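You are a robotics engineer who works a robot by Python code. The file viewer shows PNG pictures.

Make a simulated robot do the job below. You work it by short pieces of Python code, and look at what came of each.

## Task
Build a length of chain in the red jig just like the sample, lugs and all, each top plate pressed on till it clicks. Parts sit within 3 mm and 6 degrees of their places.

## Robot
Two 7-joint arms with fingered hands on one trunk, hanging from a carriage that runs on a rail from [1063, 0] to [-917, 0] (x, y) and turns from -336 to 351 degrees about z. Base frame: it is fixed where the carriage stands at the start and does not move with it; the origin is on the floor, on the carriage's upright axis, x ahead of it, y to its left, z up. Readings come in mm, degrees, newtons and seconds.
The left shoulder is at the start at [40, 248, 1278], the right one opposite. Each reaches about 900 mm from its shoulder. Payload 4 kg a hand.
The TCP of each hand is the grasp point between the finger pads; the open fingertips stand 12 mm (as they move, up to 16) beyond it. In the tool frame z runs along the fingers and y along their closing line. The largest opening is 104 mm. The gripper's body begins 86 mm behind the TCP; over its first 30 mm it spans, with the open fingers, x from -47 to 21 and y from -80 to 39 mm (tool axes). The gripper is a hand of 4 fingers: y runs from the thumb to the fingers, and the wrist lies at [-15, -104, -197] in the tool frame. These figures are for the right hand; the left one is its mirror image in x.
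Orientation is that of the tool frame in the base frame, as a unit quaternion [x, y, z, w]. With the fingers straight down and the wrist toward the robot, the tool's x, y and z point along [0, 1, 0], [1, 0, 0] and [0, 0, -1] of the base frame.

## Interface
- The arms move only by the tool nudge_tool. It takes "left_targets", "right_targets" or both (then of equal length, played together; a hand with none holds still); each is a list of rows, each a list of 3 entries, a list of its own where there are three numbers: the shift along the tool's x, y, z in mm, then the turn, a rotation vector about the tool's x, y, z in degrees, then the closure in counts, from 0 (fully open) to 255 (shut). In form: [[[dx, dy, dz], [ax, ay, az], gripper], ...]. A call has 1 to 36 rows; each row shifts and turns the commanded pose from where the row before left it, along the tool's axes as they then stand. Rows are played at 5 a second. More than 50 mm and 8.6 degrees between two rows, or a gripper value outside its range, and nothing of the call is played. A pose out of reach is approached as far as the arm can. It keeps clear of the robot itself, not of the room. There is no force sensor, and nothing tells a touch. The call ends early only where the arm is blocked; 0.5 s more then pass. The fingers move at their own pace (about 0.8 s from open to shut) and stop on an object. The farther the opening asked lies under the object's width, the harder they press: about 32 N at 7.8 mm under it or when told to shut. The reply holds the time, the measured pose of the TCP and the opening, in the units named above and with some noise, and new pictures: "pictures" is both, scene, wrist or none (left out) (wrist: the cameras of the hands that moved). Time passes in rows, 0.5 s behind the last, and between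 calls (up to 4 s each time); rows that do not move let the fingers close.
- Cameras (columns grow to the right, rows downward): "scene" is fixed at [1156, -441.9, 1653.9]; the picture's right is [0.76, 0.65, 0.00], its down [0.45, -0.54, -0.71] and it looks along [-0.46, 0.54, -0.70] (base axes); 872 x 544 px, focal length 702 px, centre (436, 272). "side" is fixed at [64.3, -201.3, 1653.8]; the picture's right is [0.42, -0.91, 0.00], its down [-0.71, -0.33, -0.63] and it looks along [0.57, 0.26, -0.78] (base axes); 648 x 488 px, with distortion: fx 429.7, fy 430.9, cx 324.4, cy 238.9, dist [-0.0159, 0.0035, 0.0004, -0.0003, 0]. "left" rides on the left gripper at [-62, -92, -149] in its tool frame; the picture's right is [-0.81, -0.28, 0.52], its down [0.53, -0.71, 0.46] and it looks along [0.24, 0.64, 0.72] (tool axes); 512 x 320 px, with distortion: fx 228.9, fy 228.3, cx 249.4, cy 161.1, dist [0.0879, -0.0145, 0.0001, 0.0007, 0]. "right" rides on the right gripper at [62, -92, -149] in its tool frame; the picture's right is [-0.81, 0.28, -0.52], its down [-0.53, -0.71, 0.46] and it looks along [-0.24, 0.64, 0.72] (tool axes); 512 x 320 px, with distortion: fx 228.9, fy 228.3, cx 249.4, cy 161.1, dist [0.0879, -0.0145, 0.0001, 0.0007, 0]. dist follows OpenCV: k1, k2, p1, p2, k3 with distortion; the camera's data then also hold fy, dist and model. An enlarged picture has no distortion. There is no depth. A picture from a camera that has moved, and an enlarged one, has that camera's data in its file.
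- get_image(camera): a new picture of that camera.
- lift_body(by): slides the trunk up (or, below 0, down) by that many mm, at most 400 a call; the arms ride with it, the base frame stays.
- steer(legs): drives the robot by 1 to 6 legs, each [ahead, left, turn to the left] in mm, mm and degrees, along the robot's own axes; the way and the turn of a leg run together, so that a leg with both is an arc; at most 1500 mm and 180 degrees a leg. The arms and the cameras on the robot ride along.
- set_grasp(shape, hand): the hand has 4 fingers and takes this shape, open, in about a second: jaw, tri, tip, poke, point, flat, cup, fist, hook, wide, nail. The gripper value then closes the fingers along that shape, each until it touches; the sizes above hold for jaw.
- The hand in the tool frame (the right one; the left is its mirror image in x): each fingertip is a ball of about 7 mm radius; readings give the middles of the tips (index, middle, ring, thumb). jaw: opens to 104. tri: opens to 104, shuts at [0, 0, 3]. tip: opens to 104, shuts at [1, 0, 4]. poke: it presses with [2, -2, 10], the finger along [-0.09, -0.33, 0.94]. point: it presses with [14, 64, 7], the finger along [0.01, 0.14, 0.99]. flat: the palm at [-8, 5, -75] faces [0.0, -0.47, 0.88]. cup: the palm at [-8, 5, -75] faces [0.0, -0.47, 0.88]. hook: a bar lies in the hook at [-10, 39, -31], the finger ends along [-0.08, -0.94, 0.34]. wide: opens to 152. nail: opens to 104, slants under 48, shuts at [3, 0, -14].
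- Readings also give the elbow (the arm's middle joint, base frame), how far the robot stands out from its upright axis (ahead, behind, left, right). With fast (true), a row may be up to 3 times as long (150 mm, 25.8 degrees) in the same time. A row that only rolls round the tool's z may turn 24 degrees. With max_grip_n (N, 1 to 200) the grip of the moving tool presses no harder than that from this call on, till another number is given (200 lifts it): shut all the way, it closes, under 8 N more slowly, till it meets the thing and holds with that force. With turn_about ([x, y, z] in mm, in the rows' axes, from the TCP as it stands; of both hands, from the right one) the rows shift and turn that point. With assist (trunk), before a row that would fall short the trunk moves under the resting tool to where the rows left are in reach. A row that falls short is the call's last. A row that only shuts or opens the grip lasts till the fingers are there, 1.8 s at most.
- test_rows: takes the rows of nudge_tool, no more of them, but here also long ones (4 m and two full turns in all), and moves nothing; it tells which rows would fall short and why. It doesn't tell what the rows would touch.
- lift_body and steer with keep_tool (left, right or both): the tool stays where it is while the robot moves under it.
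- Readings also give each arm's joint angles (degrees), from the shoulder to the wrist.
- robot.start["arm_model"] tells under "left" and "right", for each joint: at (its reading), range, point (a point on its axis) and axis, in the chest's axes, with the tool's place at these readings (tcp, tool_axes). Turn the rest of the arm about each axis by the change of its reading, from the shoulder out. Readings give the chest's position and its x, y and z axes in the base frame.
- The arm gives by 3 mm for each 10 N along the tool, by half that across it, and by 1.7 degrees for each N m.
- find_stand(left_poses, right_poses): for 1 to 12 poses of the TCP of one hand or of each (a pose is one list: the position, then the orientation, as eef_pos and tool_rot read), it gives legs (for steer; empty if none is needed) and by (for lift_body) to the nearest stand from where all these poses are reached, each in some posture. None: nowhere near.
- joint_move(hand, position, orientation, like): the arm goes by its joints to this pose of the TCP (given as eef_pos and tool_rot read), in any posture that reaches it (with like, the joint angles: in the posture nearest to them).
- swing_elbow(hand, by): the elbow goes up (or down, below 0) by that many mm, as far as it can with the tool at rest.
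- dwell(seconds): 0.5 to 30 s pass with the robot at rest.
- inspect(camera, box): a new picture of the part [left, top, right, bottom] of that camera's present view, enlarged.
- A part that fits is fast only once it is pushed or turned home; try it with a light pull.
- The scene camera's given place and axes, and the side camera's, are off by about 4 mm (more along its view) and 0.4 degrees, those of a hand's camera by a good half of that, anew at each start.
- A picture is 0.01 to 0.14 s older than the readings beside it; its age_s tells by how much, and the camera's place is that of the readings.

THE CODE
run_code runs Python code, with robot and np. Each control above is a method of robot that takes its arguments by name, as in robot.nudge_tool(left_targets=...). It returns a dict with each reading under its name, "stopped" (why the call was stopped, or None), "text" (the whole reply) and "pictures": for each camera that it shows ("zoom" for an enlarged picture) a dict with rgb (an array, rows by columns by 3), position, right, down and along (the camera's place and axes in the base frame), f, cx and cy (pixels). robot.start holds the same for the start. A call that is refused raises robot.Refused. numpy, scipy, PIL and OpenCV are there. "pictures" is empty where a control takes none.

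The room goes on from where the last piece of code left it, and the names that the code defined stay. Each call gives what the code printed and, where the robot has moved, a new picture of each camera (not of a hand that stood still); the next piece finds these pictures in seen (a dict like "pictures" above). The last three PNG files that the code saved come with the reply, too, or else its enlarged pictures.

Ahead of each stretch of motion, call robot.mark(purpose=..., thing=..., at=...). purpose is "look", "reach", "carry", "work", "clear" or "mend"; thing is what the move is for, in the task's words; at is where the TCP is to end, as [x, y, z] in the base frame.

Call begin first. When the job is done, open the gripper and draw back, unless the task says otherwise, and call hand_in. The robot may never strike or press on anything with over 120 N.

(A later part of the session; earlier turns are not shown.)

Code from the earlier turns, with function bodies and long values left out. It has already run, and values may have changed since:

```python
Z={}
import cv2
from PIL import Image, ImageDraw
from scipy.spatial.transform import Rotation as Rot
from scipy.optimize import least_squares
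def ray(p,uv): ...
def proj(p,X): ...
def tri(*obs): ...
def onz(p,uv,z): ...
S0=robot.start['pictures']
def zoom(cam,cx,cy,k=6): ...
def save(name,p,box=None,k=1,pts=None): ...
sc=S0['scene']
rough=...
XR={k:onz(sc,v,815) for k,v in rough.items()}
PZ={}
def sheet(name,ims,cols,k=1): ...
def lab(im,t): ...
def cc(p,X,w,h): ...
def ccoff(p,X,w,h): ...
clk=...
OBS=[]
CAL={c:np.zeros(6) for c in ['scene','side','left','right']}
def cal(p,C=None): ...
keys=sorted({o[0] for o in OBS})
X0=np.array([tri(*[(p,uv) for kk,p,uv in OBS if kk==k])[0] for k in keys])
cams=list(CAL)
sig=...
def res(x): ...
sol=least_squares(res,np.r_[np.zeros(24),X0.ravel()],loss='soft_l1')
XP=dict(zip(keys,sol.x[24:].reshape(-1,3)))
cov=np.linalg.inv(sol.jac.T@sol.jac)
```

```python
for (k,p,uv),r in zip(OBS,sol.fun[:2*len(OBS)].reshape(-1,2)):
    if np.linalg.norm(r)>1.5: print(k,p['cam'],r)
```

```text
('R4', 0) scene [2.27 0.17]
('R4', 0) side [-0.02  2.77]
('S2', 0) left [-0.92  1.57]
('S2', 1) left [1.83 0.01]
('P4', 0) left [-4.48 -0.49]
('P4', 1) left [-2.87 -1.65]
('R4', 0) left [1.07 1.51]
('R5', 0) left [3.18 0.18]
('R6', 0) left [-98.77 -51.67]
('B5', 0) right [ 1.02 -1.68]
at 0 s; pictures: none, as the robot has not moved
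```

```python
OBS=[o for o in OBS if not(o[0]==('R6',0) and o[1]['cam']=='left')]
sol=least_squares(res,sol.x,loss='soft_l1')
for i,c in enumerate(cams): CAL[c]=sol.x[6*i:6*i+6]
XP=dict(zip(keys,sol.x[24:].reshape(-1,3)))
from scipy.ndimage import map_coordinates, gaussian_filter
DIM=dict(R=10.4,w=7.5,rhB=3.9,rhS=3.7,Rr=9.8,rhR=3.9,rp=3.4)
def circ(c,r,a0=0,a1=360,n=24,z=0):
    a=np.radians(np.linspace(a0,a1,n,endpoint=(a1-a0)<360))
    return np.stack([c[0]+r*np.cos(a),c[1]+r*np.sin(a),z+0*a],1),np.stack([-np.sin(a),np.cos(a),0*a],1)
def line(a,b,n=10):
    a=np.array(a,float);b=np.array(b,float);t=np.linspace(0,1,n)[:,None]
    return a+(b-a)*t,np.tile((b-a)/np.linalg.norm(b-a),(n,1))
def cat(L): return np.vstack([l[0] for l in L]),np.vstack([l[1] for l in L])
def model(kind,D=None):
    D=D or DIM
    if kind=='R': return cat([circ((0,0),D['Rr'],n=40),circ((0,0),D['rhR'],n=24)])
    L=[circ((20,0),D['R'],-125,125,30),circ((-20,0),D['R'],55,305,30),line((-11,-D['w'],0),(11,-D['w'],0),12)]
    if kind!='Y': L.append(line((-11,D['w'],0),(11,D['w'],0),12))
    if kind!='P':
        r=D['rhB'] if kind=='B' else D['rhS']
        L+=[circ((20,0),r,n=20),circ((-20,0),r,n=20)]
    return cat(L)
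def poseR(q): # q = x,y,z,yaw,[roll,pitch]
    return Rot.from_euler('ZYX',[q[3],q[5] if len(q)>4 else 0,q[4] if len(q)>4 else 0],degrees=True).as_matrix()
def place(M,q):
    R=poseR(q);return M[0]@R.T+np.array(q[:3]),M[1]@R.T
def smooth(p):
    if '_sm' not in p: p['_sm']=np.stack([gaussian_filter(p['rgb'][...,c].astype(float),.7) for c in range(3)],-1)
    return p['_sm']
def match(p,P,T,search=4,thr=4):
    pc=cal(p);a=proj(pc,P);b=proj(pc,P+.2*T);t=b-a;t/=np.linalg.norm(t,axis=1)[:,None]+1e-9
    n=np.stack([-t[:,1],t[:,0]],1)
    s=np.arange(-search-1,search+1.01,.25);im=smooth(p);H,W=im.shape[:2]
    V=0
    for o in (-1,0,1):
        Q=a[:,None,:]+n[:,None,:]*s[None,:,None]+o*t[:,None,:]-.5
        V=V+np.stack([map_coordinates(im[...,c],[Q[...,1],Q[...,0]],order=1,mode='nearest') for c in range(3)],-1)/3
    V=np.sqrt(np.maximum(V,0)+10)*16
    G=np.linalg.norm(V[:,4:]-V[:,:-4],axis=2);ss=s[2:-2]
    G2=G*np.exp(-.5*(ss/(search*.9))**2)
    loc=np.zeros_like(G,bool);loc[:,1:-1]=(G[:,1:-1]>=G[:,2:])&(G[:,1:-1]>=G[:,:-2])
    j=np.argmax(G2*loc,1);i=np.arange(len(P))
    ok=loc[i,j]&(G[i,j]>thr)&(a[:,0]>3)&(a[:,0]<W-3)&(a[:,1]>3)&(a[:,1]<H-3)
    jj=np.clip(j,1,G.shape[1]-2);den=G[i,jj-1]-2*G[i,jj]+G[i,jj+1]
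    off=np.clip(.5*(G[i,jj-1]-G[i,jj+1])/np.where(np.abs(den)<1e-9,-1e-9,den),-1,1)*.25
    return a+n*(ss[j]+off)[:,None],n,ok
def overlay(p,Ps,box=None,k=2,col=(255,0,0)):
    uv=proj(cal(p),np.vstack(Ps))
    if box is None:
        m=25;box=[int(uv[:,0].min()-m),int(uv[:,1].min()-m),int(uv[:,0].max()+m),int(uv[:,1].max()+m)]
    im=Image.fromarray(p['rgb']).crop(box);im=np.array(im.resize((int(im.width*k),int(im.height*k)),Image.BICUBIC))
    for u,v in uv:
        cv2.circle(im,(int(((u-box[0])*k-.5)*16),int(((v-box[1])*k-.5)*16)),14,col,-1,cv2.LINE_AA,4)
    return im
PART={}
for k in rough:
    if k[0]=='R': PART[k]=np.r_[XP[k,0],0]
    else:
        d=XP[k,1]-XP[k,0];c=(XP[k,1]+XP[k,0])/2
        PART[k]=np.r_[c,np.degrees(np.arctan2(d[1],d[0]))]
        if k[0]=='P':PART[k][2]=808.7
PART['S1']=np.r_[PART['S1'],0,11.9]
PART['Y1'][3]-=180
sheet('a',[overlay(PZ[k,c],[place(model(k[0]),PART[k])[0]],k=1.7) for k in ['B4','S1','S2','Y1','Y2','P4','R4','P1'] for c in ['scene','side']],4)
```

```text
at 0 s; pictures: a.png
```

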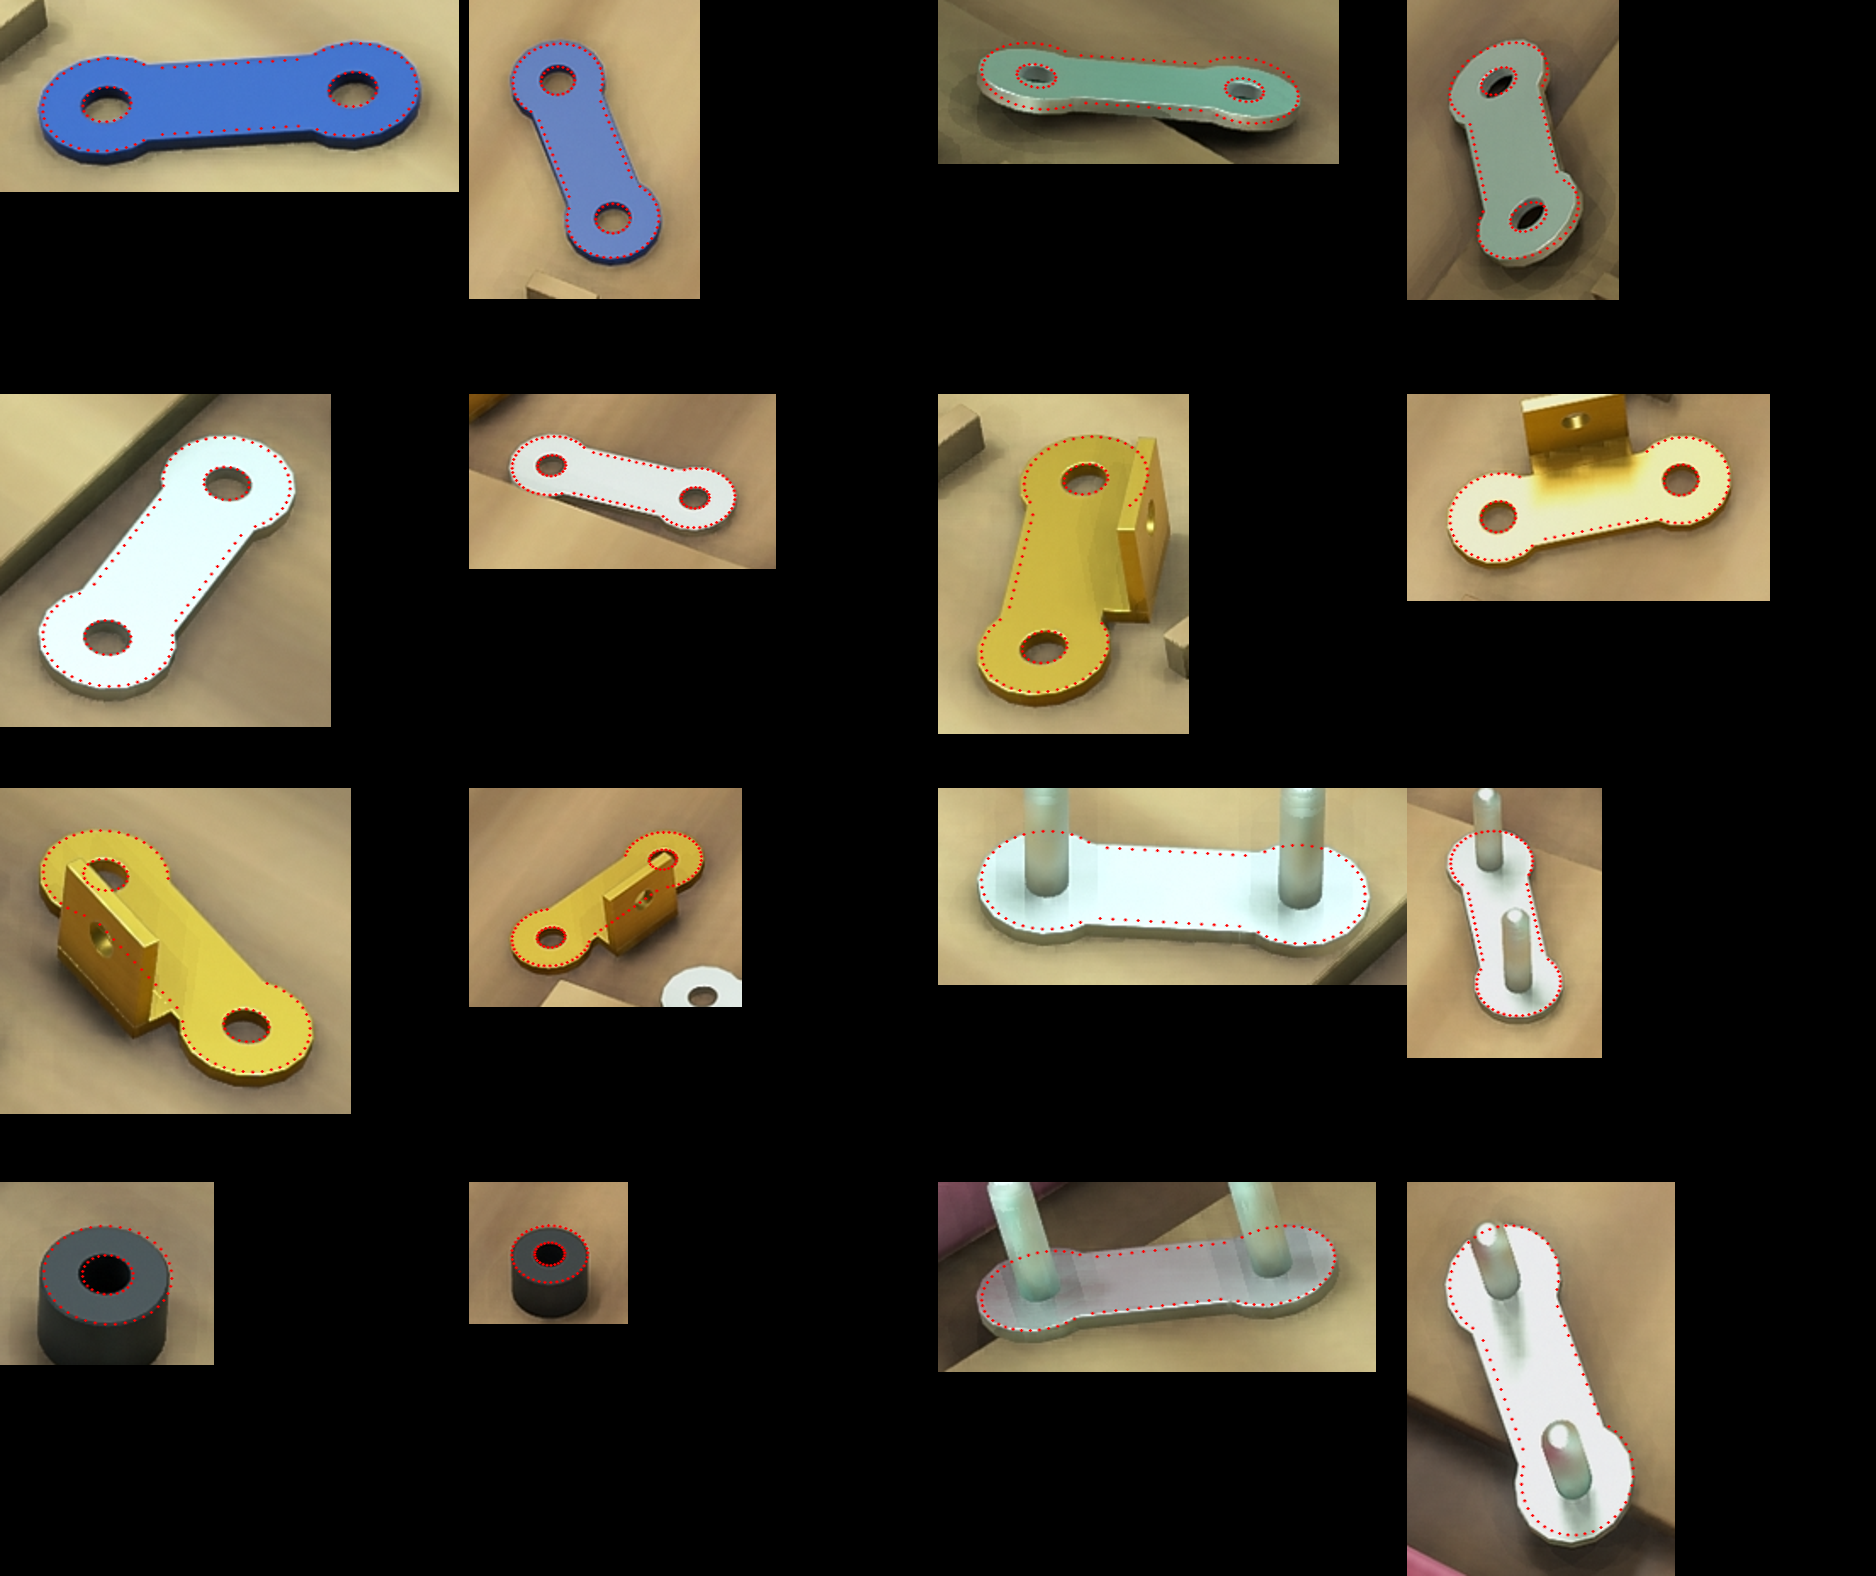

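```python
PART['Y2'][3]+=180
DIM.update(R=10.8,w=8.4)
PART['S1'][4]=-12
def fitpose(M,q0,pics,free=None,searches=(6,4,3,2),prior=None,ret=False):
    q=np.array(q0,float);free=list(range(len(q))) if free is None else free
    for s in searches:
        ms=[match(p,*place(M,q),search=s) for p in pics];cs=[cal(p) for p in pics]
        def f(x):
            qq=q.copy();qq[free]=x;P=place(M,qq)[0]
            r=[((proj(c,P)-m[0])*m[1]).sum(1)[m[2]] for c,m in zip(cs,ms)]
            if prior is not None: r.append((x-np.array(q0)[free])/np.array(prior))
            return np.concatenate(r)
        so=least_squares(f,q[free],loss='cauchy',f_scale=max(.6,s/4));q[free]=so.x
    if ret: return q,float(np.mean(np.abs(so.fun)<.8)),len(so.fun)
    return q
PART['S1']=fitpose(model('S'),PART['S1'],[PZ['S1','scene'],PZ['S1','side']])
print(PART['S1'])
use=[(k,c) for (k,c) in PZ if k in clk[c]]
pk=list(PART);dk=['R','w','rhB','rhS','Rr','rhR']
def pack(): return np.concatenate([CAL[c] for c in cams]+[[DIM[d] for d in dk]]+[PART[k] for k in pk])
def unpack(x):
    C={c:x[6*i:6*i+6] for i,c in enumerate(cams)};D=dict(DIM);D.update(zip(dk,x[24:30]));Q={};i=30
    for k in pk: Q[k]=x[i:i+len(PART[k])];i+=len(PART[k])
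    return C,D,Q
for s in (3,2.5,2):
    MS={u:match(PZ[u],*place(model(u[0][0]),PART[u[0]]),search=s) for u in use}
    def f(x):
        C,D,Q=unpack(x);r=[];Mo={t:model(t,D) for t in 'BSYPR'}
        for u in use:
            m=MS[u];P=place(Mo[u[0][0]],Q[u[0]])[0]
            r.append(((proj(cal(PZ[u],C),P)-m[0])*m[1]).sum(1)[m[2]]/1.0)
        for c in cams: r.append(C[c]/sig[c])
        for grp in (['B1','B2','B3','B4','B5','B6'],['P1','P2','P3','P4'],['R2','R3','R4','R5','R6']):
            z=np.array([Q[k][2] for k in grp]);r.append((z-z.mean())/.05)
        r.append([Q[k][3] for k in pk if k[0]=='R'])
        return np.concatenate(r)
    so=least_squares(f,pack(),loss='soft_l1',f_scale=.7,max_nfev=12,x_scale='jac')
    C,D,Q=unpack(so.x);CAL.update(C);DIM.update(D);PART.update(Q)
    print(np.median(np.abs(so.fun)))
print(CAL,DIM)
for k in pk: print(k,PART[k])
```

```text
[310.43 272.13 806.95  50.36 -10.08  13.46]
0.1901842375379672
0.18988593100929868
0.18846234595341793
{'scene': array([-1.88,  2.73,  3.38, -0.2 , -0.09, -0.09]), 'side': array([-3.3 ,  0.96, -0.13,  0.19,  0.02, -0.1 ]), 'left': array([ 0.38, -1.1 ,  0.63,  0.03, -0.01,  0.  ]), 'right': array([-0.14, -0.89, -2.95,  0.13,  0.11, -0.36])} {'R': np.float64(10.84690586645579), 'w': np.float64(8.503834531796183), 'rhB': np.float64(4.011129392438488), 'rhS': np.float64(3.7660622630031493), 'Rr': np.float64(9.826495995878496), 'rhR': np.float64(3.8809969801647206), 'rp': 3.4}
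B1 [256.69 107.37 810.36  57.33]
B2 [425.63 187.61 810.38  84.85]
B3 [503.65 145.78 810.38  -0.98]
B4 [538.76  82.87 810.37  45.18]
B5 [605.69 109.02 810.37  96.42]
B6 [670.78  47.11 810.34  53.52]
S1 [310.   270.39 809.34  50.5  -10.42  13.56]
S2 [720.47 213.19 801.35  97.74]
Y1 [443.76  64.73 810.22 -52.17]
Y2 [738.34 273.17 801.27 160.92]
P1 [255.85  16.37 810.26  49.22]
P2 [395.91   6.6  810.25   0.13]
P3 [589.89 -17.05 810.28  75.91]
P4 [675.61 136.13 810.25  36.64]
R1 [330.97  48.51 821.32   0.  ]
R2 [545.09 313.25 812.24  -0.  ]
R3 [626.28 298.53 812.24  -0.  ]
R4 [739.14 127.91 812.25  -0.  ]
R5 [835.16  -0.36 812.25  -0.  ]
R6 [915.86   7.82 812.24  -0.  ]
at 0 s; pictures: none, as the robot has not moved
```

```python
JZ=[zoom('scene',535,388),zoom('scene',605,440),zoom('scene',675,495),zoom('side',358,170),zoom('right',150,25,4),zoom('left',308,62,4)]
save('a',JZ[0],None,1.5);save('b',JZ[2],None,1.5);save('c',JZ[3],None,2)
```

```text
at 0 s; pictures: a.png, b.png, c.png
```

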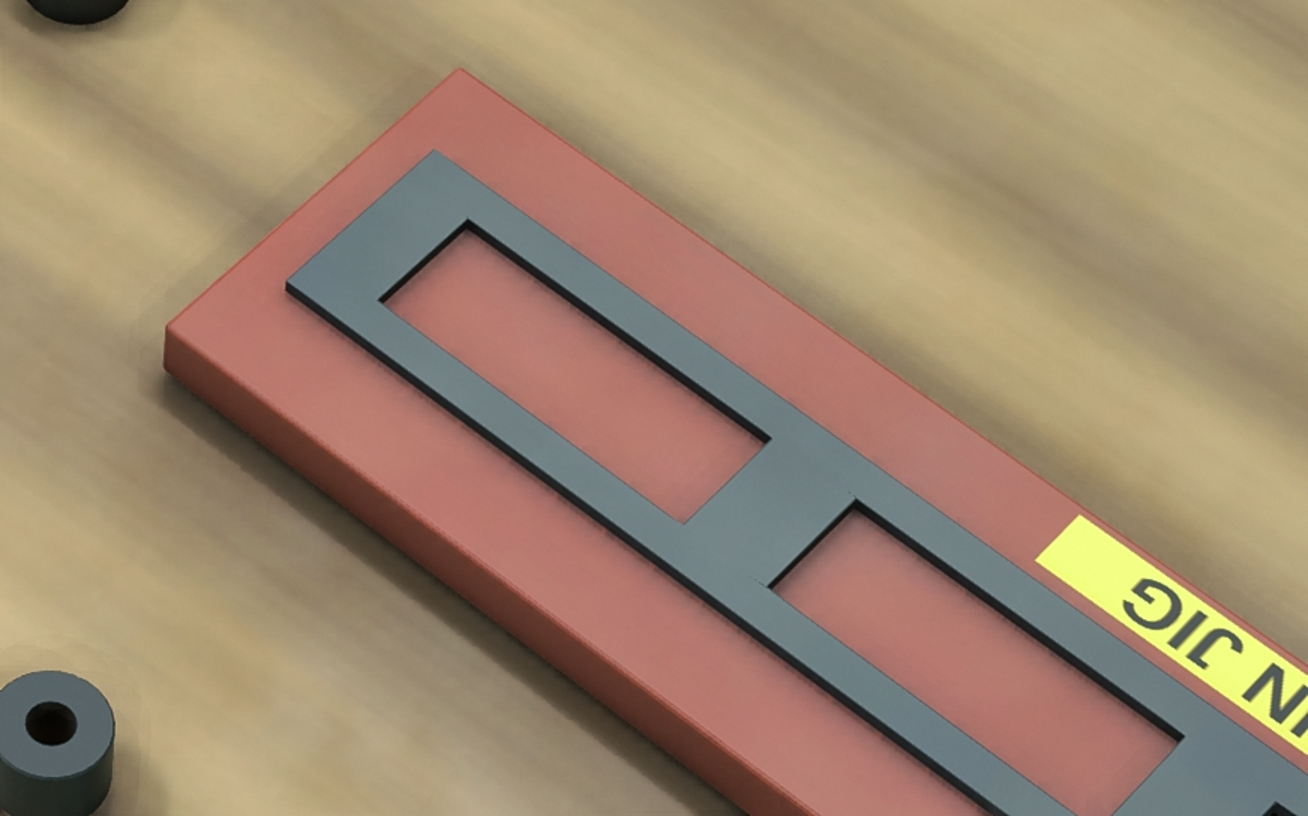

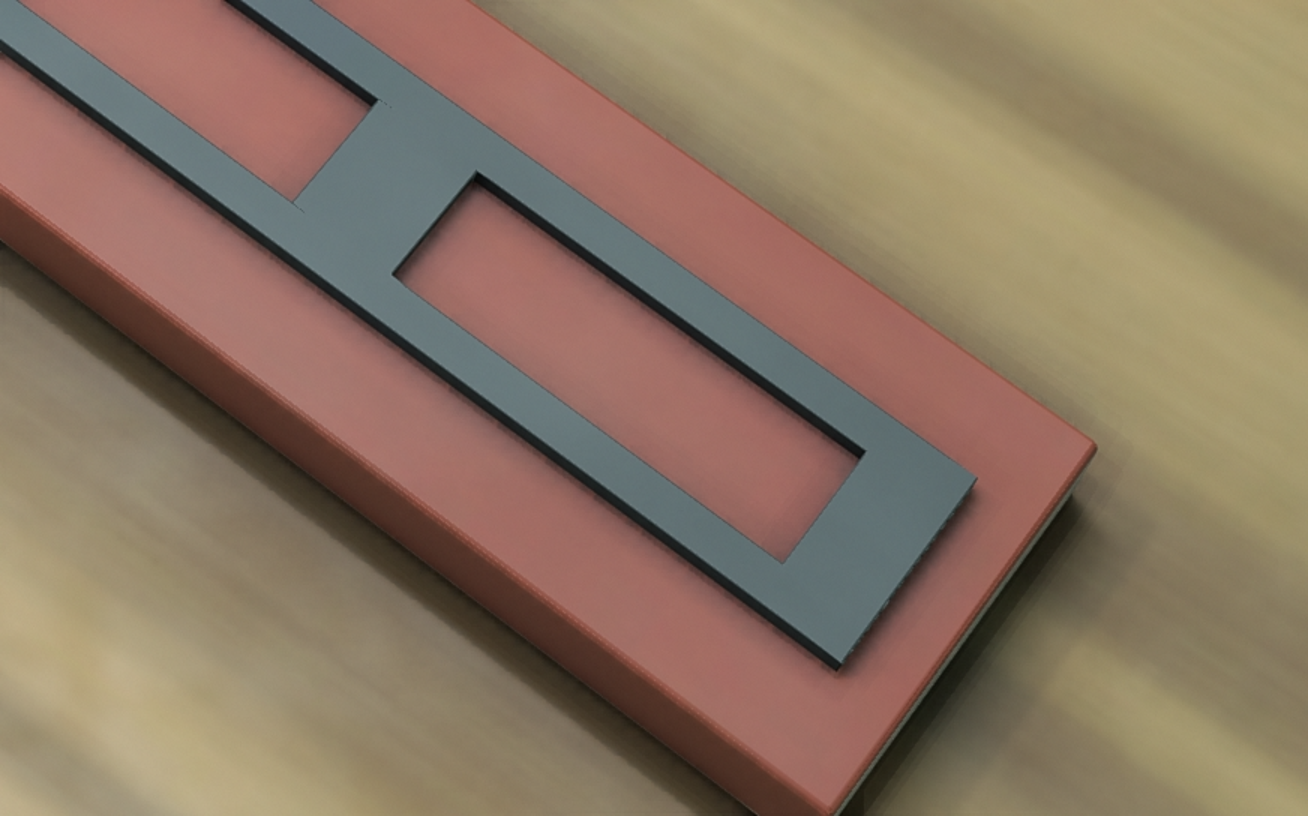

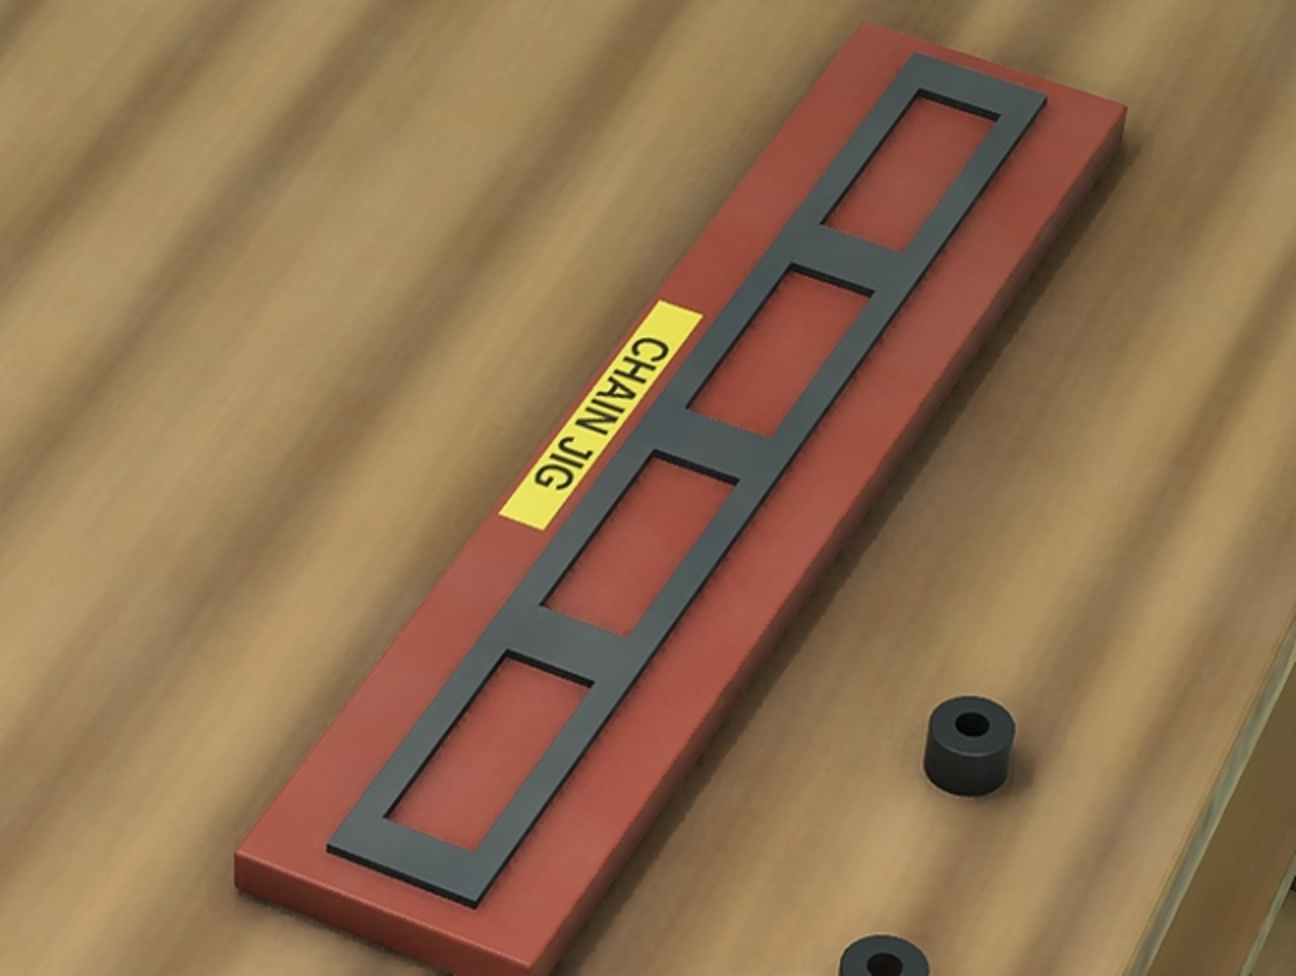

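```python
def T2(pa,a,ka,pb,b,kb): return tri((cal(pa),((a[0]+.5)/ka,(a[1]+.5)/ka)),(cal(pb),((b[0]+.5)/kb,(b[1]+.5)/kb)))
pts=[T2(JZ[0],(468,219),1.5,JZ[3],(384,817),2),T2(JZ[0],(379,299),1.5,JZ[3],(473,850),2),T2(JZ[0],(771,437),1.5,JZ[3],(507,649),2),T2(JZ[0],(684,524),1.5,JZ[3],(595,682),2),
T2(JZ[2],(865,451),1.5,JZ[3],(918,88),2),T2(JZ[2],(783,563),1.5,JZ[3],(1001,114),2),T2(JZ[2],(477,171),1.5,JZ[3],(820,223),2),T2(JZ[2],(392,274),1.5,JZ[3],(905,250),2),
T2(JZ[0],(461,68),1.5,JZ[3],(234,852),2),T2(JZ[2],(1098,445),1.5,JZ[3],(863,21),2),T2(JZ[0],(434,150),1.5,JZ[3],(327,848),2),T2(JZ[2],(977,478),1.5,JZ[3],(914,53),2)]
for X,e in pts: print(X,np.round(e,2))
c=np.mean([p[0] for p in pts[:8]],0);d=pts[4][0]+pts[5][0]-pts[0][0]-pts[1][0]
JIG=np.r_[c,np.degrees(np.arctan2(d[1],d[0]))];print(JIG)
def jigmodel(l=31.6,w=11.6,L=164,Wd=19.6):
    Ls=[]
    for cx in(-120,-40,40,120):
        Ls+=[line((cx-l+2,w,0),(cx+l-2,w,0),20),line((cx-l+2,-w,0),(cx+l-2,-w,0),20),line((cx-l,-w+2,0),(cx-l,w-2,0),12),line((cx+l,-w+2,0),(cx+l,w-2,0),12)]
    Ls+=[line((-L+2,Wd,0),(L-2,Wd,0),60),line((-L+2,-Wd,0),(L-2,-Wd,0),60),line((-L,-Wd+2,0),(-L,Wd-2,0),12),line((L,-Wd+2,0),(L,Wd-2,0),12)]
    return cat(Ls)
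R_=poseR(JIG)
for X,e in pts: print((X-JIG[:3])@R_)
```

```text
[828.32 118.69 815.33] [0.07 0.07]
[826.92  95.96 815.58] [0.04 0.04]
[891.02 114.77 815.28] [0.04 0.04]
[889.79  91.99 814.96] [0.12 0.12]
[1130.56   99.65  814.93] [0.17 0.17]
[1129.28   76.4   815.11] [0.1 0.1]
[1067.66  103.22  815.58] [0.07 0.07]
[1066.23   79.9   816.06] [0.03 0.03]
[807.14 146.52 811.59] [0. 0.]
[1155.32  123.9   811.79] [0.06 0.06]
[815.07 127.17 814.19] [0.33 0.33]
[1144.39  105.95  814.76] [0.05 0.05]
[978.72  97.57 815.35  -3.65]
[-151.45   11.49   -0.02]
[-151.39  -11.28    0.23]
[-88.62  11.57  -0.08]
[-88.4  -11.24  -0.39]
[151.39  11.75  -0.42]
[151.6  -11.54  -0.24]
[88.4  11.3   0.22]
[ 88.46 -12.05   0.71]
[-174.36   37.92   -3.77]
[174.56  37.53  -3.56]
[-165.21   19.11   -1.16]
[164.8   18.91  -0.6 ]
at 0 s; pictures: none, as the robot has not moved
```

```python
JM=jigmodel(31.5,11.5,165,19.3)
JIG,g,n=fitpose(JM,JIG,JZ[:4],ret=True,searches=(4,3,2));print(JIG,g,n)
for i in range(6):
    print(i,fitpose(JM,JIG,[JZ[i]],free=[0,1,3],ret=True,searches=(4,3,2)))
print(fitpose(JM,np.r_[JIG,0,0],JZ[:4],ret=True,searches=(3,2)))
sheet('a',[overlay(JZ[i],[place(JM,JIG)[0]],box=[0,0,JZ[i]['rgb'].shape[1],JZ[i]['rgb'].shape[0]],k=1) for i in range(6)],2)
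# sample
SZ=[Z['samA'],Z['samB'],zoom('side',165,250),zoom('side',200,215)]
for p in SZ:p['cam']=p.get('cam')
sheet('b',[SZ[2]['rgb'],SZ[3]['rgb']],2)
sheet('c',[SZ[0]['rgb'],SZ[1]['rgb']],2)
```

```text
[978.58  97.64 815.18  -3.7 ] 0.7359836901121305 981
0 (array([978.59,  97.61, 815.18,  -3.71]), 0.7142857142857143, 196)
1 (array([978.56,  97.63, 815.18,  -3.71]), 0.6826086956521739, 230)
2 (array([978.49,  97.63, 815.18,  -3.71]), 0.5935483870967742, 155)
3 (array([978.63,  97.74, 815.18,  -3.69]), 0.9975, 400)
4 (array([978.46,  97.79, 815.18,  -3.66]), 1.0, 333)
5 (array([978.32,  97.79, 815.18,  -3.71]), 0.9575, 400)
(array([978.59,  97.66, 815.18,  -3.7 ,  -0.77,   0.  ]), 0.9368635437881874, 982)
at 0 s; pictures: a.png, b.png, c.png
```

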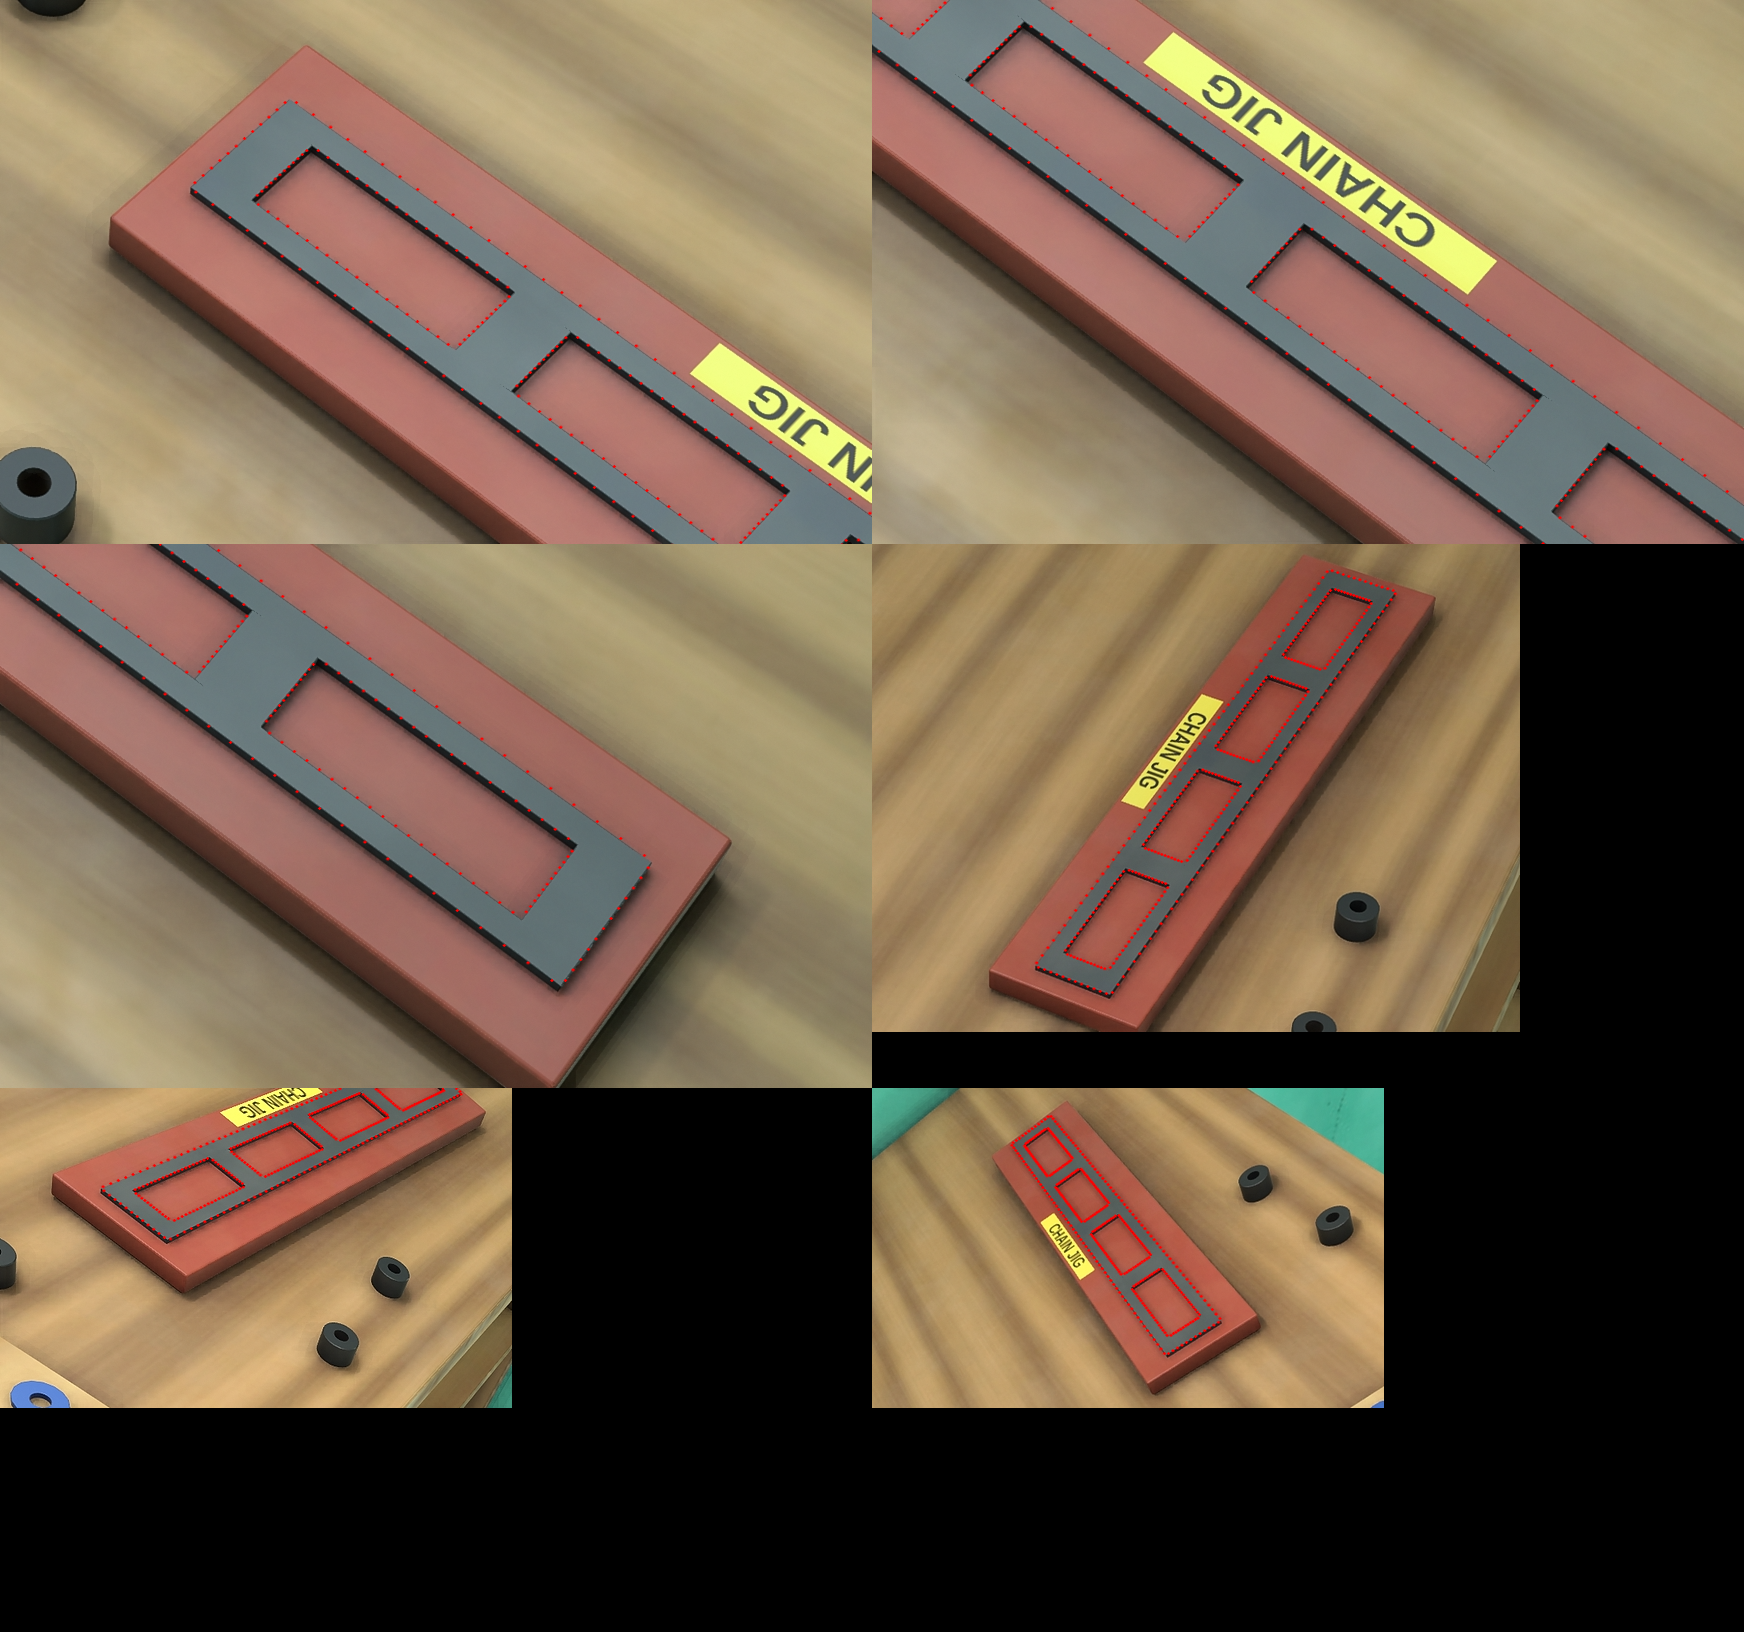

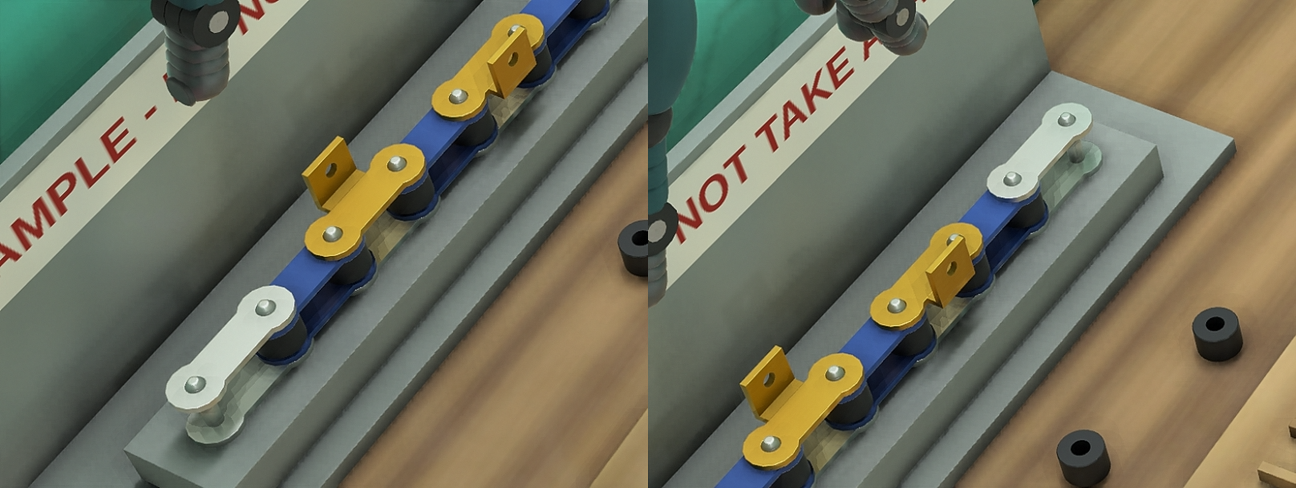

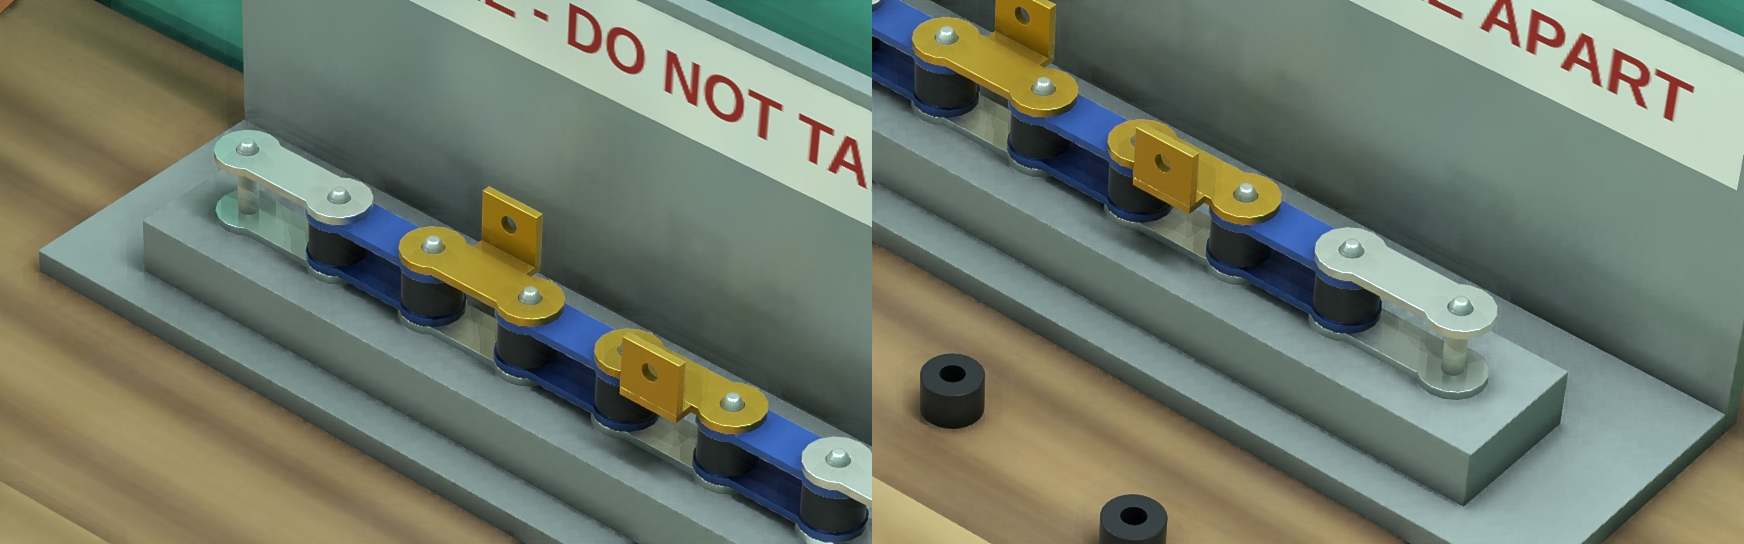

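```python
for c in S0: S0[c]['cam']=c
sc=cal(S0['scene']);sd=cal(S0['side'])
ZT=798.4;ZB=807.4
print('table back edge (scene)',[onz(sc,uv,ZT) for uv in [(872,355),(700,272),(600,222),(400,122)]])
print('table corners (side)',[onz(sd,uv,ZT) for uv in [(297,82),(440,118),(290,488)]])
print('board',[onz(sc,uv,ZB) for uv in [(193,251),(318,174),(504,277),(383,389)]])
print('sample board top',tri((sc,(418,91)),(sd,(86,261))),tri((sc,(591,169)),(sd,(203,150))))
print('tray corner',tri((sc,(312,146)),(sd,(160,378))), onz(sc,(312,146),840),onz(sc,(178,228),840))
# sample pins and plates
for a,ka,b,kb in [((247,147),0,(194,382),2),((338,194),0,(261,305),2),((433,243),0,(331,233),2),((530,294),0,(397,162),2),((1246-872,190),1,(896-648,303),3)]:
    print(tri((cal(SZ[ka]),a),(cal(SZ[kb]),b)))
AM=robot.start['arm_model']
def fk(hand,q,full=False):
    m=AM[hand];T=np.eye(4);pts=[]
    for i in range(7):
        p=np.array(m['point'][i]);a=np.array(m['axis'][i]);a=a/np.linalg.norm(a)
        pts.append(T[:3,:3]@p+T[:3,3])
        R=Rot.from_rotvec(a*np.radians(q[i]-m['at'][i])).as_matrix()
        A=np.eye(4);A[:3,:3]=R;A[:3,3]=p-R@p;T=T@A
    pos=T[:3,:3]@np.array(m['tcp'])+T[:3,3];R=T[:3,:3]@np.array(m['tool_axes']).T
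    return (pos,R,np.array(pts)) if full else (pos,R)
def Rpsi(psi):
    c,s=np.cos(np.radians(psi)),np.sin(np.radians(psi))
    return np.array([[-s,c,0],[c,s,0],[0,0,-1.]]).T
def ik(hand,pos,R,q0,w=.02):
    lo,hi=np.array(AM[hand]['range']).T
    def f(q):
        p,r=fk(hand,q);return np.r_[p-pos,np.degrees(Rot.from_matrix(r@R.T).as_rotvec())*4,w*(q-q0)]
    s=least_squares(f,np.clip(q0,lo+1,hi-1),bounds=(lo,hi));return s.x,np.linalg.norm(s.fun[:6])
q0=np.array(AM['left']['at'])
for dx in (0,100,200,300,400,500,600,700):
    for y,psi in ((10,-41),(100,-94),(280,0)):
        q,e=ik('left',np.array([dx,y,800-1277.6]),Rpsi(psi),q0)
        print(dx,y,psi,q.round(0),round(e,1),fk('left',q,True)[2][3].round(0))
```

```text
table back edge (scene) [array([1227.25,  506.43,  798.4 ]), array([945.25, 504.38, 798.4 ]), array([745.57, 507.22, 798.4 ]), array([236.74, 514.48, 798.4 ])]
table corners (side) [array([1321.54,  491.74,  798.4 ]), array([1327.19,  -40.91,  798.4 ]), array([160.23, -88.51, 798.4 ])]
board [array([246.17, -33.29, 807.4 ]), array([248.49, 261.63, 807.4 ]), array([700.37, 268.52, 807.4 ]), array([702.96, -31.27, 807.4 ])]
sample board top (array([332.4 , 470.53, 931.89]), [1.4122582729424833, 1.4122582729425213]) (array([730.11, 456.88, 937.34]), [2.7641112766073586, 2.764111276607672])
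tray corner (array([223.18, 248.12, 846.86]), [27.774769785784606, 27.774769785784684]) [206.21 289.82 840.  ] [212.28 -30.69 840.  ]
(array([391.07, 400.69, 856.32]), [0.3036758241750505, 0.303675824175366])
(array([430.37, 400.63, 856.31]), [0.6417812941818176, 0.6417812941817114])
(array([470.58, 399.26, 856.19]), [0.029689646783950197, 0.02968964678410261])
(array([510.97, 397.82, 856.58]), [0.10864682020602182, 0.10864682020614859])
(array([570.82, 423.09, 827.36]), [3.135204553529361, 3.1352045535295363])
0 10 -41 [-32.  41. -80. 131. -53. -60.  51.] 0.0 [ -96.  438. -228.]
0 100 -94 [-33.  63. -60. 141.   9. -39. -25.] 0.0 [ -41.  525. -151.]
0 280 0 [-50.  79. -66. 135. -70. -72. 121.] 0.0 [-19. 562. -66.]
100 10 -41 [-30.  37. -64. 134. -33. -57.  34.] 0.0 [ -88.  420. -246.]
100 100 -94 [-26.  57. -46. 139.  35. -48. -40.] 0.0 [ -28.  508. -185.]
100 280 0 [-45.  83. -53. 141. -52. -64. 114.] 0.0 [  9. 568. -57.]
200 10 -41 [-21.  31. -53. 132. -13. -60.  21.] 0.0 [ -50.  393. -278.]
200 100 -94 [-21.  41. -31. 131.  49. -65. -54.] 0.0 [ -27.  451. -246.]
200 280 0 [-66.  55.  -5. 140. -23. -45.  70.] 0.1 [-120.  512. -105.]
300 10 -41 [-10.  24. -46. 124.   2. -62.  11.] 0.0 [   7.  361. -304.]
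300 100 -94 [ -9.  29. -25. 118.  54. -78. -61.] 0.0 [  24.  392. -292.]
300 280 0 [-44.  21.   2. 134.   6. -52.  16.] 0.0 [-148.  365. -239.]
400 10 -41 [  1.  17. -40. 111.  13. -64.   3.] 0.0 [  71.  325. -315.]
400 100 -94 [  6.  19. -22. 101.  54. -85. -68.] 0.0 [  99.  343. -306.]
400 280 0 [-23.  25.  -4. 122.  10. -60.  19.] 0.0 [ -46.  382. -284.]
500 10 -41 [ 13.  10. -35.  94.  20. -63.  -6.] 0.0 [ 139.  286. -308.]
500 100 -94 [ 21.  11. -20.  79.  52. -87. -76.] 0.0 [ 182.  298. -289.]
500 280 0 [ -3.  24.  -9. 106.  13. -62.  17.] 0.0 [  52.  374. -301.]
600 10 -41 [ 27.   2. -29.  71.  24. -58. -17.] 0.0 [ 213.  242. -276.]
600 100 -94 [ 41.   1. -13.  45.  47. -84. -89.] 0.0 [ 277.  249. -224.]
600 280 0 [ 15.  19. -13.  86.  14. -60.  12.] 0.0 [ 147.  350. -291.]
700 10 -41 [ 52. -10. -16.  26.  27. -45. -35.] 0.1 [ 307.  182. -175.]
700 100 -94 [  62.   -4.   -3.   10.   39.  -68. -102.] 44.3 [ 339.  226. -127.]
700 280 0 [ 35.  13. -15.  57.  15. -52.   6.] 0.0 [ 245.  314. -245.]
at 0 s; pictures: none, as the robot has not moved
```

```python
q0=np.array(AM['right']['at'])
for dx in (0,100,200,300,400,500,600):
    for y,psi in ((10,-41),(100,86),(136,-53),(213,8),(273,71),(300,60),(270,-40)):
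        q,e=ik('right',np.array([dx,y,800-1277.6]),Rpsi(psi),q0)
        print(dx,y,psi,q.round(0),round(e,1),fk('right',q,True)[2][3].round(0))
```

```text
0 10 -41 [ -28.   12.  -87.  109.  -60. -115.  116.] 0.0 [-110. -285. -287.]
0 100 86 [  2.  24. -97. 124.  -8. -63.  11.] 0.0 [  45. -355. -308.]
0 136 -53 [ -32.  -14.  -82.   82.  -63. -115.  126.] 0.0 [-121. -139. -261.]
0 213 8 [  -8.  -11. -106.   87.  -42. -102.   90.] 0.0 [  -9. -156. -309.]
0 273 71 [   2.   -8. -101.   94.  -15.  -69.   32.] 0.0 [  47. -175. -317.]
0 300 60 [   0.  -14. -102.   86.  -22.  -72.   44.] 0.0 [  35. -142. -308.]
0 270 -40 [ -25.  -23.  -90.   69.  -55. -106.  123.] 47.9 [ -83.  -93. -259.]
100 10 -41 [ -18.   11.  -81.  113.  -51. -115.  108.] 0.0 [ -54. -278. -311.]
100 100 86 [  9.  25. -86. 123.   9. -62.   2.] 0.0 [  90. -357. -303.]
100 136 -53 [ -22.  -16.  -76.   86.  -58. -115.  117.] 0.0 [ -67. -130. -284.]
100 213 8 [  1.  -9. -97.  91. -35. -98.  83.] 0.0 [  42. -165. -315.]
100 273 71 [ 10.  -6. -92.  94.  -4. -66.  24.] 0.0 [  96. -181. -314.]
100 300 60 [  8. -12. -93.  88. -12. -69.  37.] 0.0 [  84. -149. -307.]
100 270 -40 [  -7.  -23.  -90.   73.  -38. -110.  121.] 47.7 [   7.  -93. -285.]
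200 10 -41 [  -5.    9.  -75.  112.  -39. -115.  103.] 0.0 [  20. -271. -324.]
200 100 86 [ 15.  23. -76. 117.  25. -61.  -8.] 0.0 [ 127. -348. -298.]
200 136 -53 [  -9.  -18.  -70.   84.  -48. -115.  112.] 0.0 [   5. -121. -298.]
200 213 8 [  9.  -9. -88.  91. -28. -93.  77.] 0.0 [  89. -168. -312.]
200 273 71 [ 17.  -7. -82.  90.   7. -63.  15.] 0.0 [ 139. -180. -303.]
200 300 60 [ 16. -12. -84.  84.  -2. -65.  29.] 0.0 [ 128. -149. -298.]
200 270 -40 [  14.  -23.  -90.   72.  -16. -110.  123.] 47.6 [ 109.  -93. -278.]
300 10 -41 [   6.    7.  -68.  106.  -29. -112.   99.] 0.0 [  84. -259. -323.]
300 100 86 [ 20.  18. -65. 106.  38. -62. -21.] 0.0 [ 158. -325. -294.]
300 136 -53 [  10.  -18.  -68.   77.  -31. -115.  113.] 0.0 [ 103. -120. -293.]
300 213 8 [ 16. -10. -79.  85. -21. -86.  71.] 0.0 [ 133. -162. -300.]
300 273 71 [ 24.  -9. -74.  80.  18. -58.   4.] 0.0 [ 177. -168. -285.]
300 300 60 [ 23. -15. -75.  75.   7. -59.  19.] 0.0 [ 167. -138. -279.]
300 270 -40 [  31.  -23.  -90.   67.    1. -104.  125.] 48.8 [ 189.  -93. -245.]
400 10 -41 [  15.    3.  -61.   95.  -22. -106.   95.] 0.0 [ 140. -240. -310.]
400 100 86 [ 25.  11. -55.  90.  47. -64. -35.] 0.0 [ 191. -284. -287.]
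400 136 -53 [  24.  -21.  -64.   63.  -21. -108.  112.] 0.0 [ 173. -107. -262.]
400 213 8 [ 24. -13. -70.  74. -15. -78.  66.] 0.0 [ 176. -147. -278.]
400 273 71 [ 31. -15. -64.  64.  27. -54. -10.] 0.0 [ 210. -139. -256.]
400 300 60 [ 31. -20. -66.  59.  17. -52.   7.] 0.0 [ 204. -112. -247.]
400 270 -40 [ 44. -23. -90.  58.  13. -94. 123.] 56.2 [ 239.  -93. -207.]
500 10 -41 [ 26.  -2. -55.  79. -17. -97.  91.] 0.0 [ 198. -214. -283.]
500 100 86 [ 33.   0. -45.  67.  50. -66. -51.] 0.0 [ 234. -227. -261.]
500 136 -53 [ 54. -23. -89.  40.  25. -94. 123.] 3.7 [ 271.  -93. -170.]
500 213 8 [ 34. -19. -63.  55. -10. -67.  60.] 0.0 [ 219. -117. -239.]
500 273 71 [ 53. -23. -78.  31.  64. -39. -23.] 0.4 [ 274.  -94. -166.]
500 300 60 [ 56. -23. -90.  35.  56. -34.   5.] 12.4 [ 277.  -93. -161.]
500 270 -40 [ 52. -23. -90.  48.  20. -82. 118.] 74.1 [ 267.  -93. -176.]
600 10 -41 [ 40.  -9. -52.  53. -12. -85.  89.] 0.0 [ 258. -173. -230.]
600 100 86 [ 55. -18. -22.  17.  46. -60. -77.] 0.3 [ 307. -137. -151.]
600 136 -53 [ 59. -23. -90.  29.  30. -80. 117.] 41.0 [ 287.  -93. -146.]
600 213 8 [ 58. -23. -90.  29.  27. -48.  68.] 17.0 [ 283.  -93. -152.]
600 273 71 [ 61. -23. -90.  21.  90. -30. -37.] 51.9 [ 290.  -93. -140.]
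600 300 60 [ 59. -23. -90.  26.  71. -27. -10.] 60.8 [ 287.  -93. -145.]
600 270 -40 [ 58. -23. -90.  38.  24. -70. 113.] 104.4 [ 282.  -93. -153.]
at 0 s; pictures: none, as the robot has not moved
```

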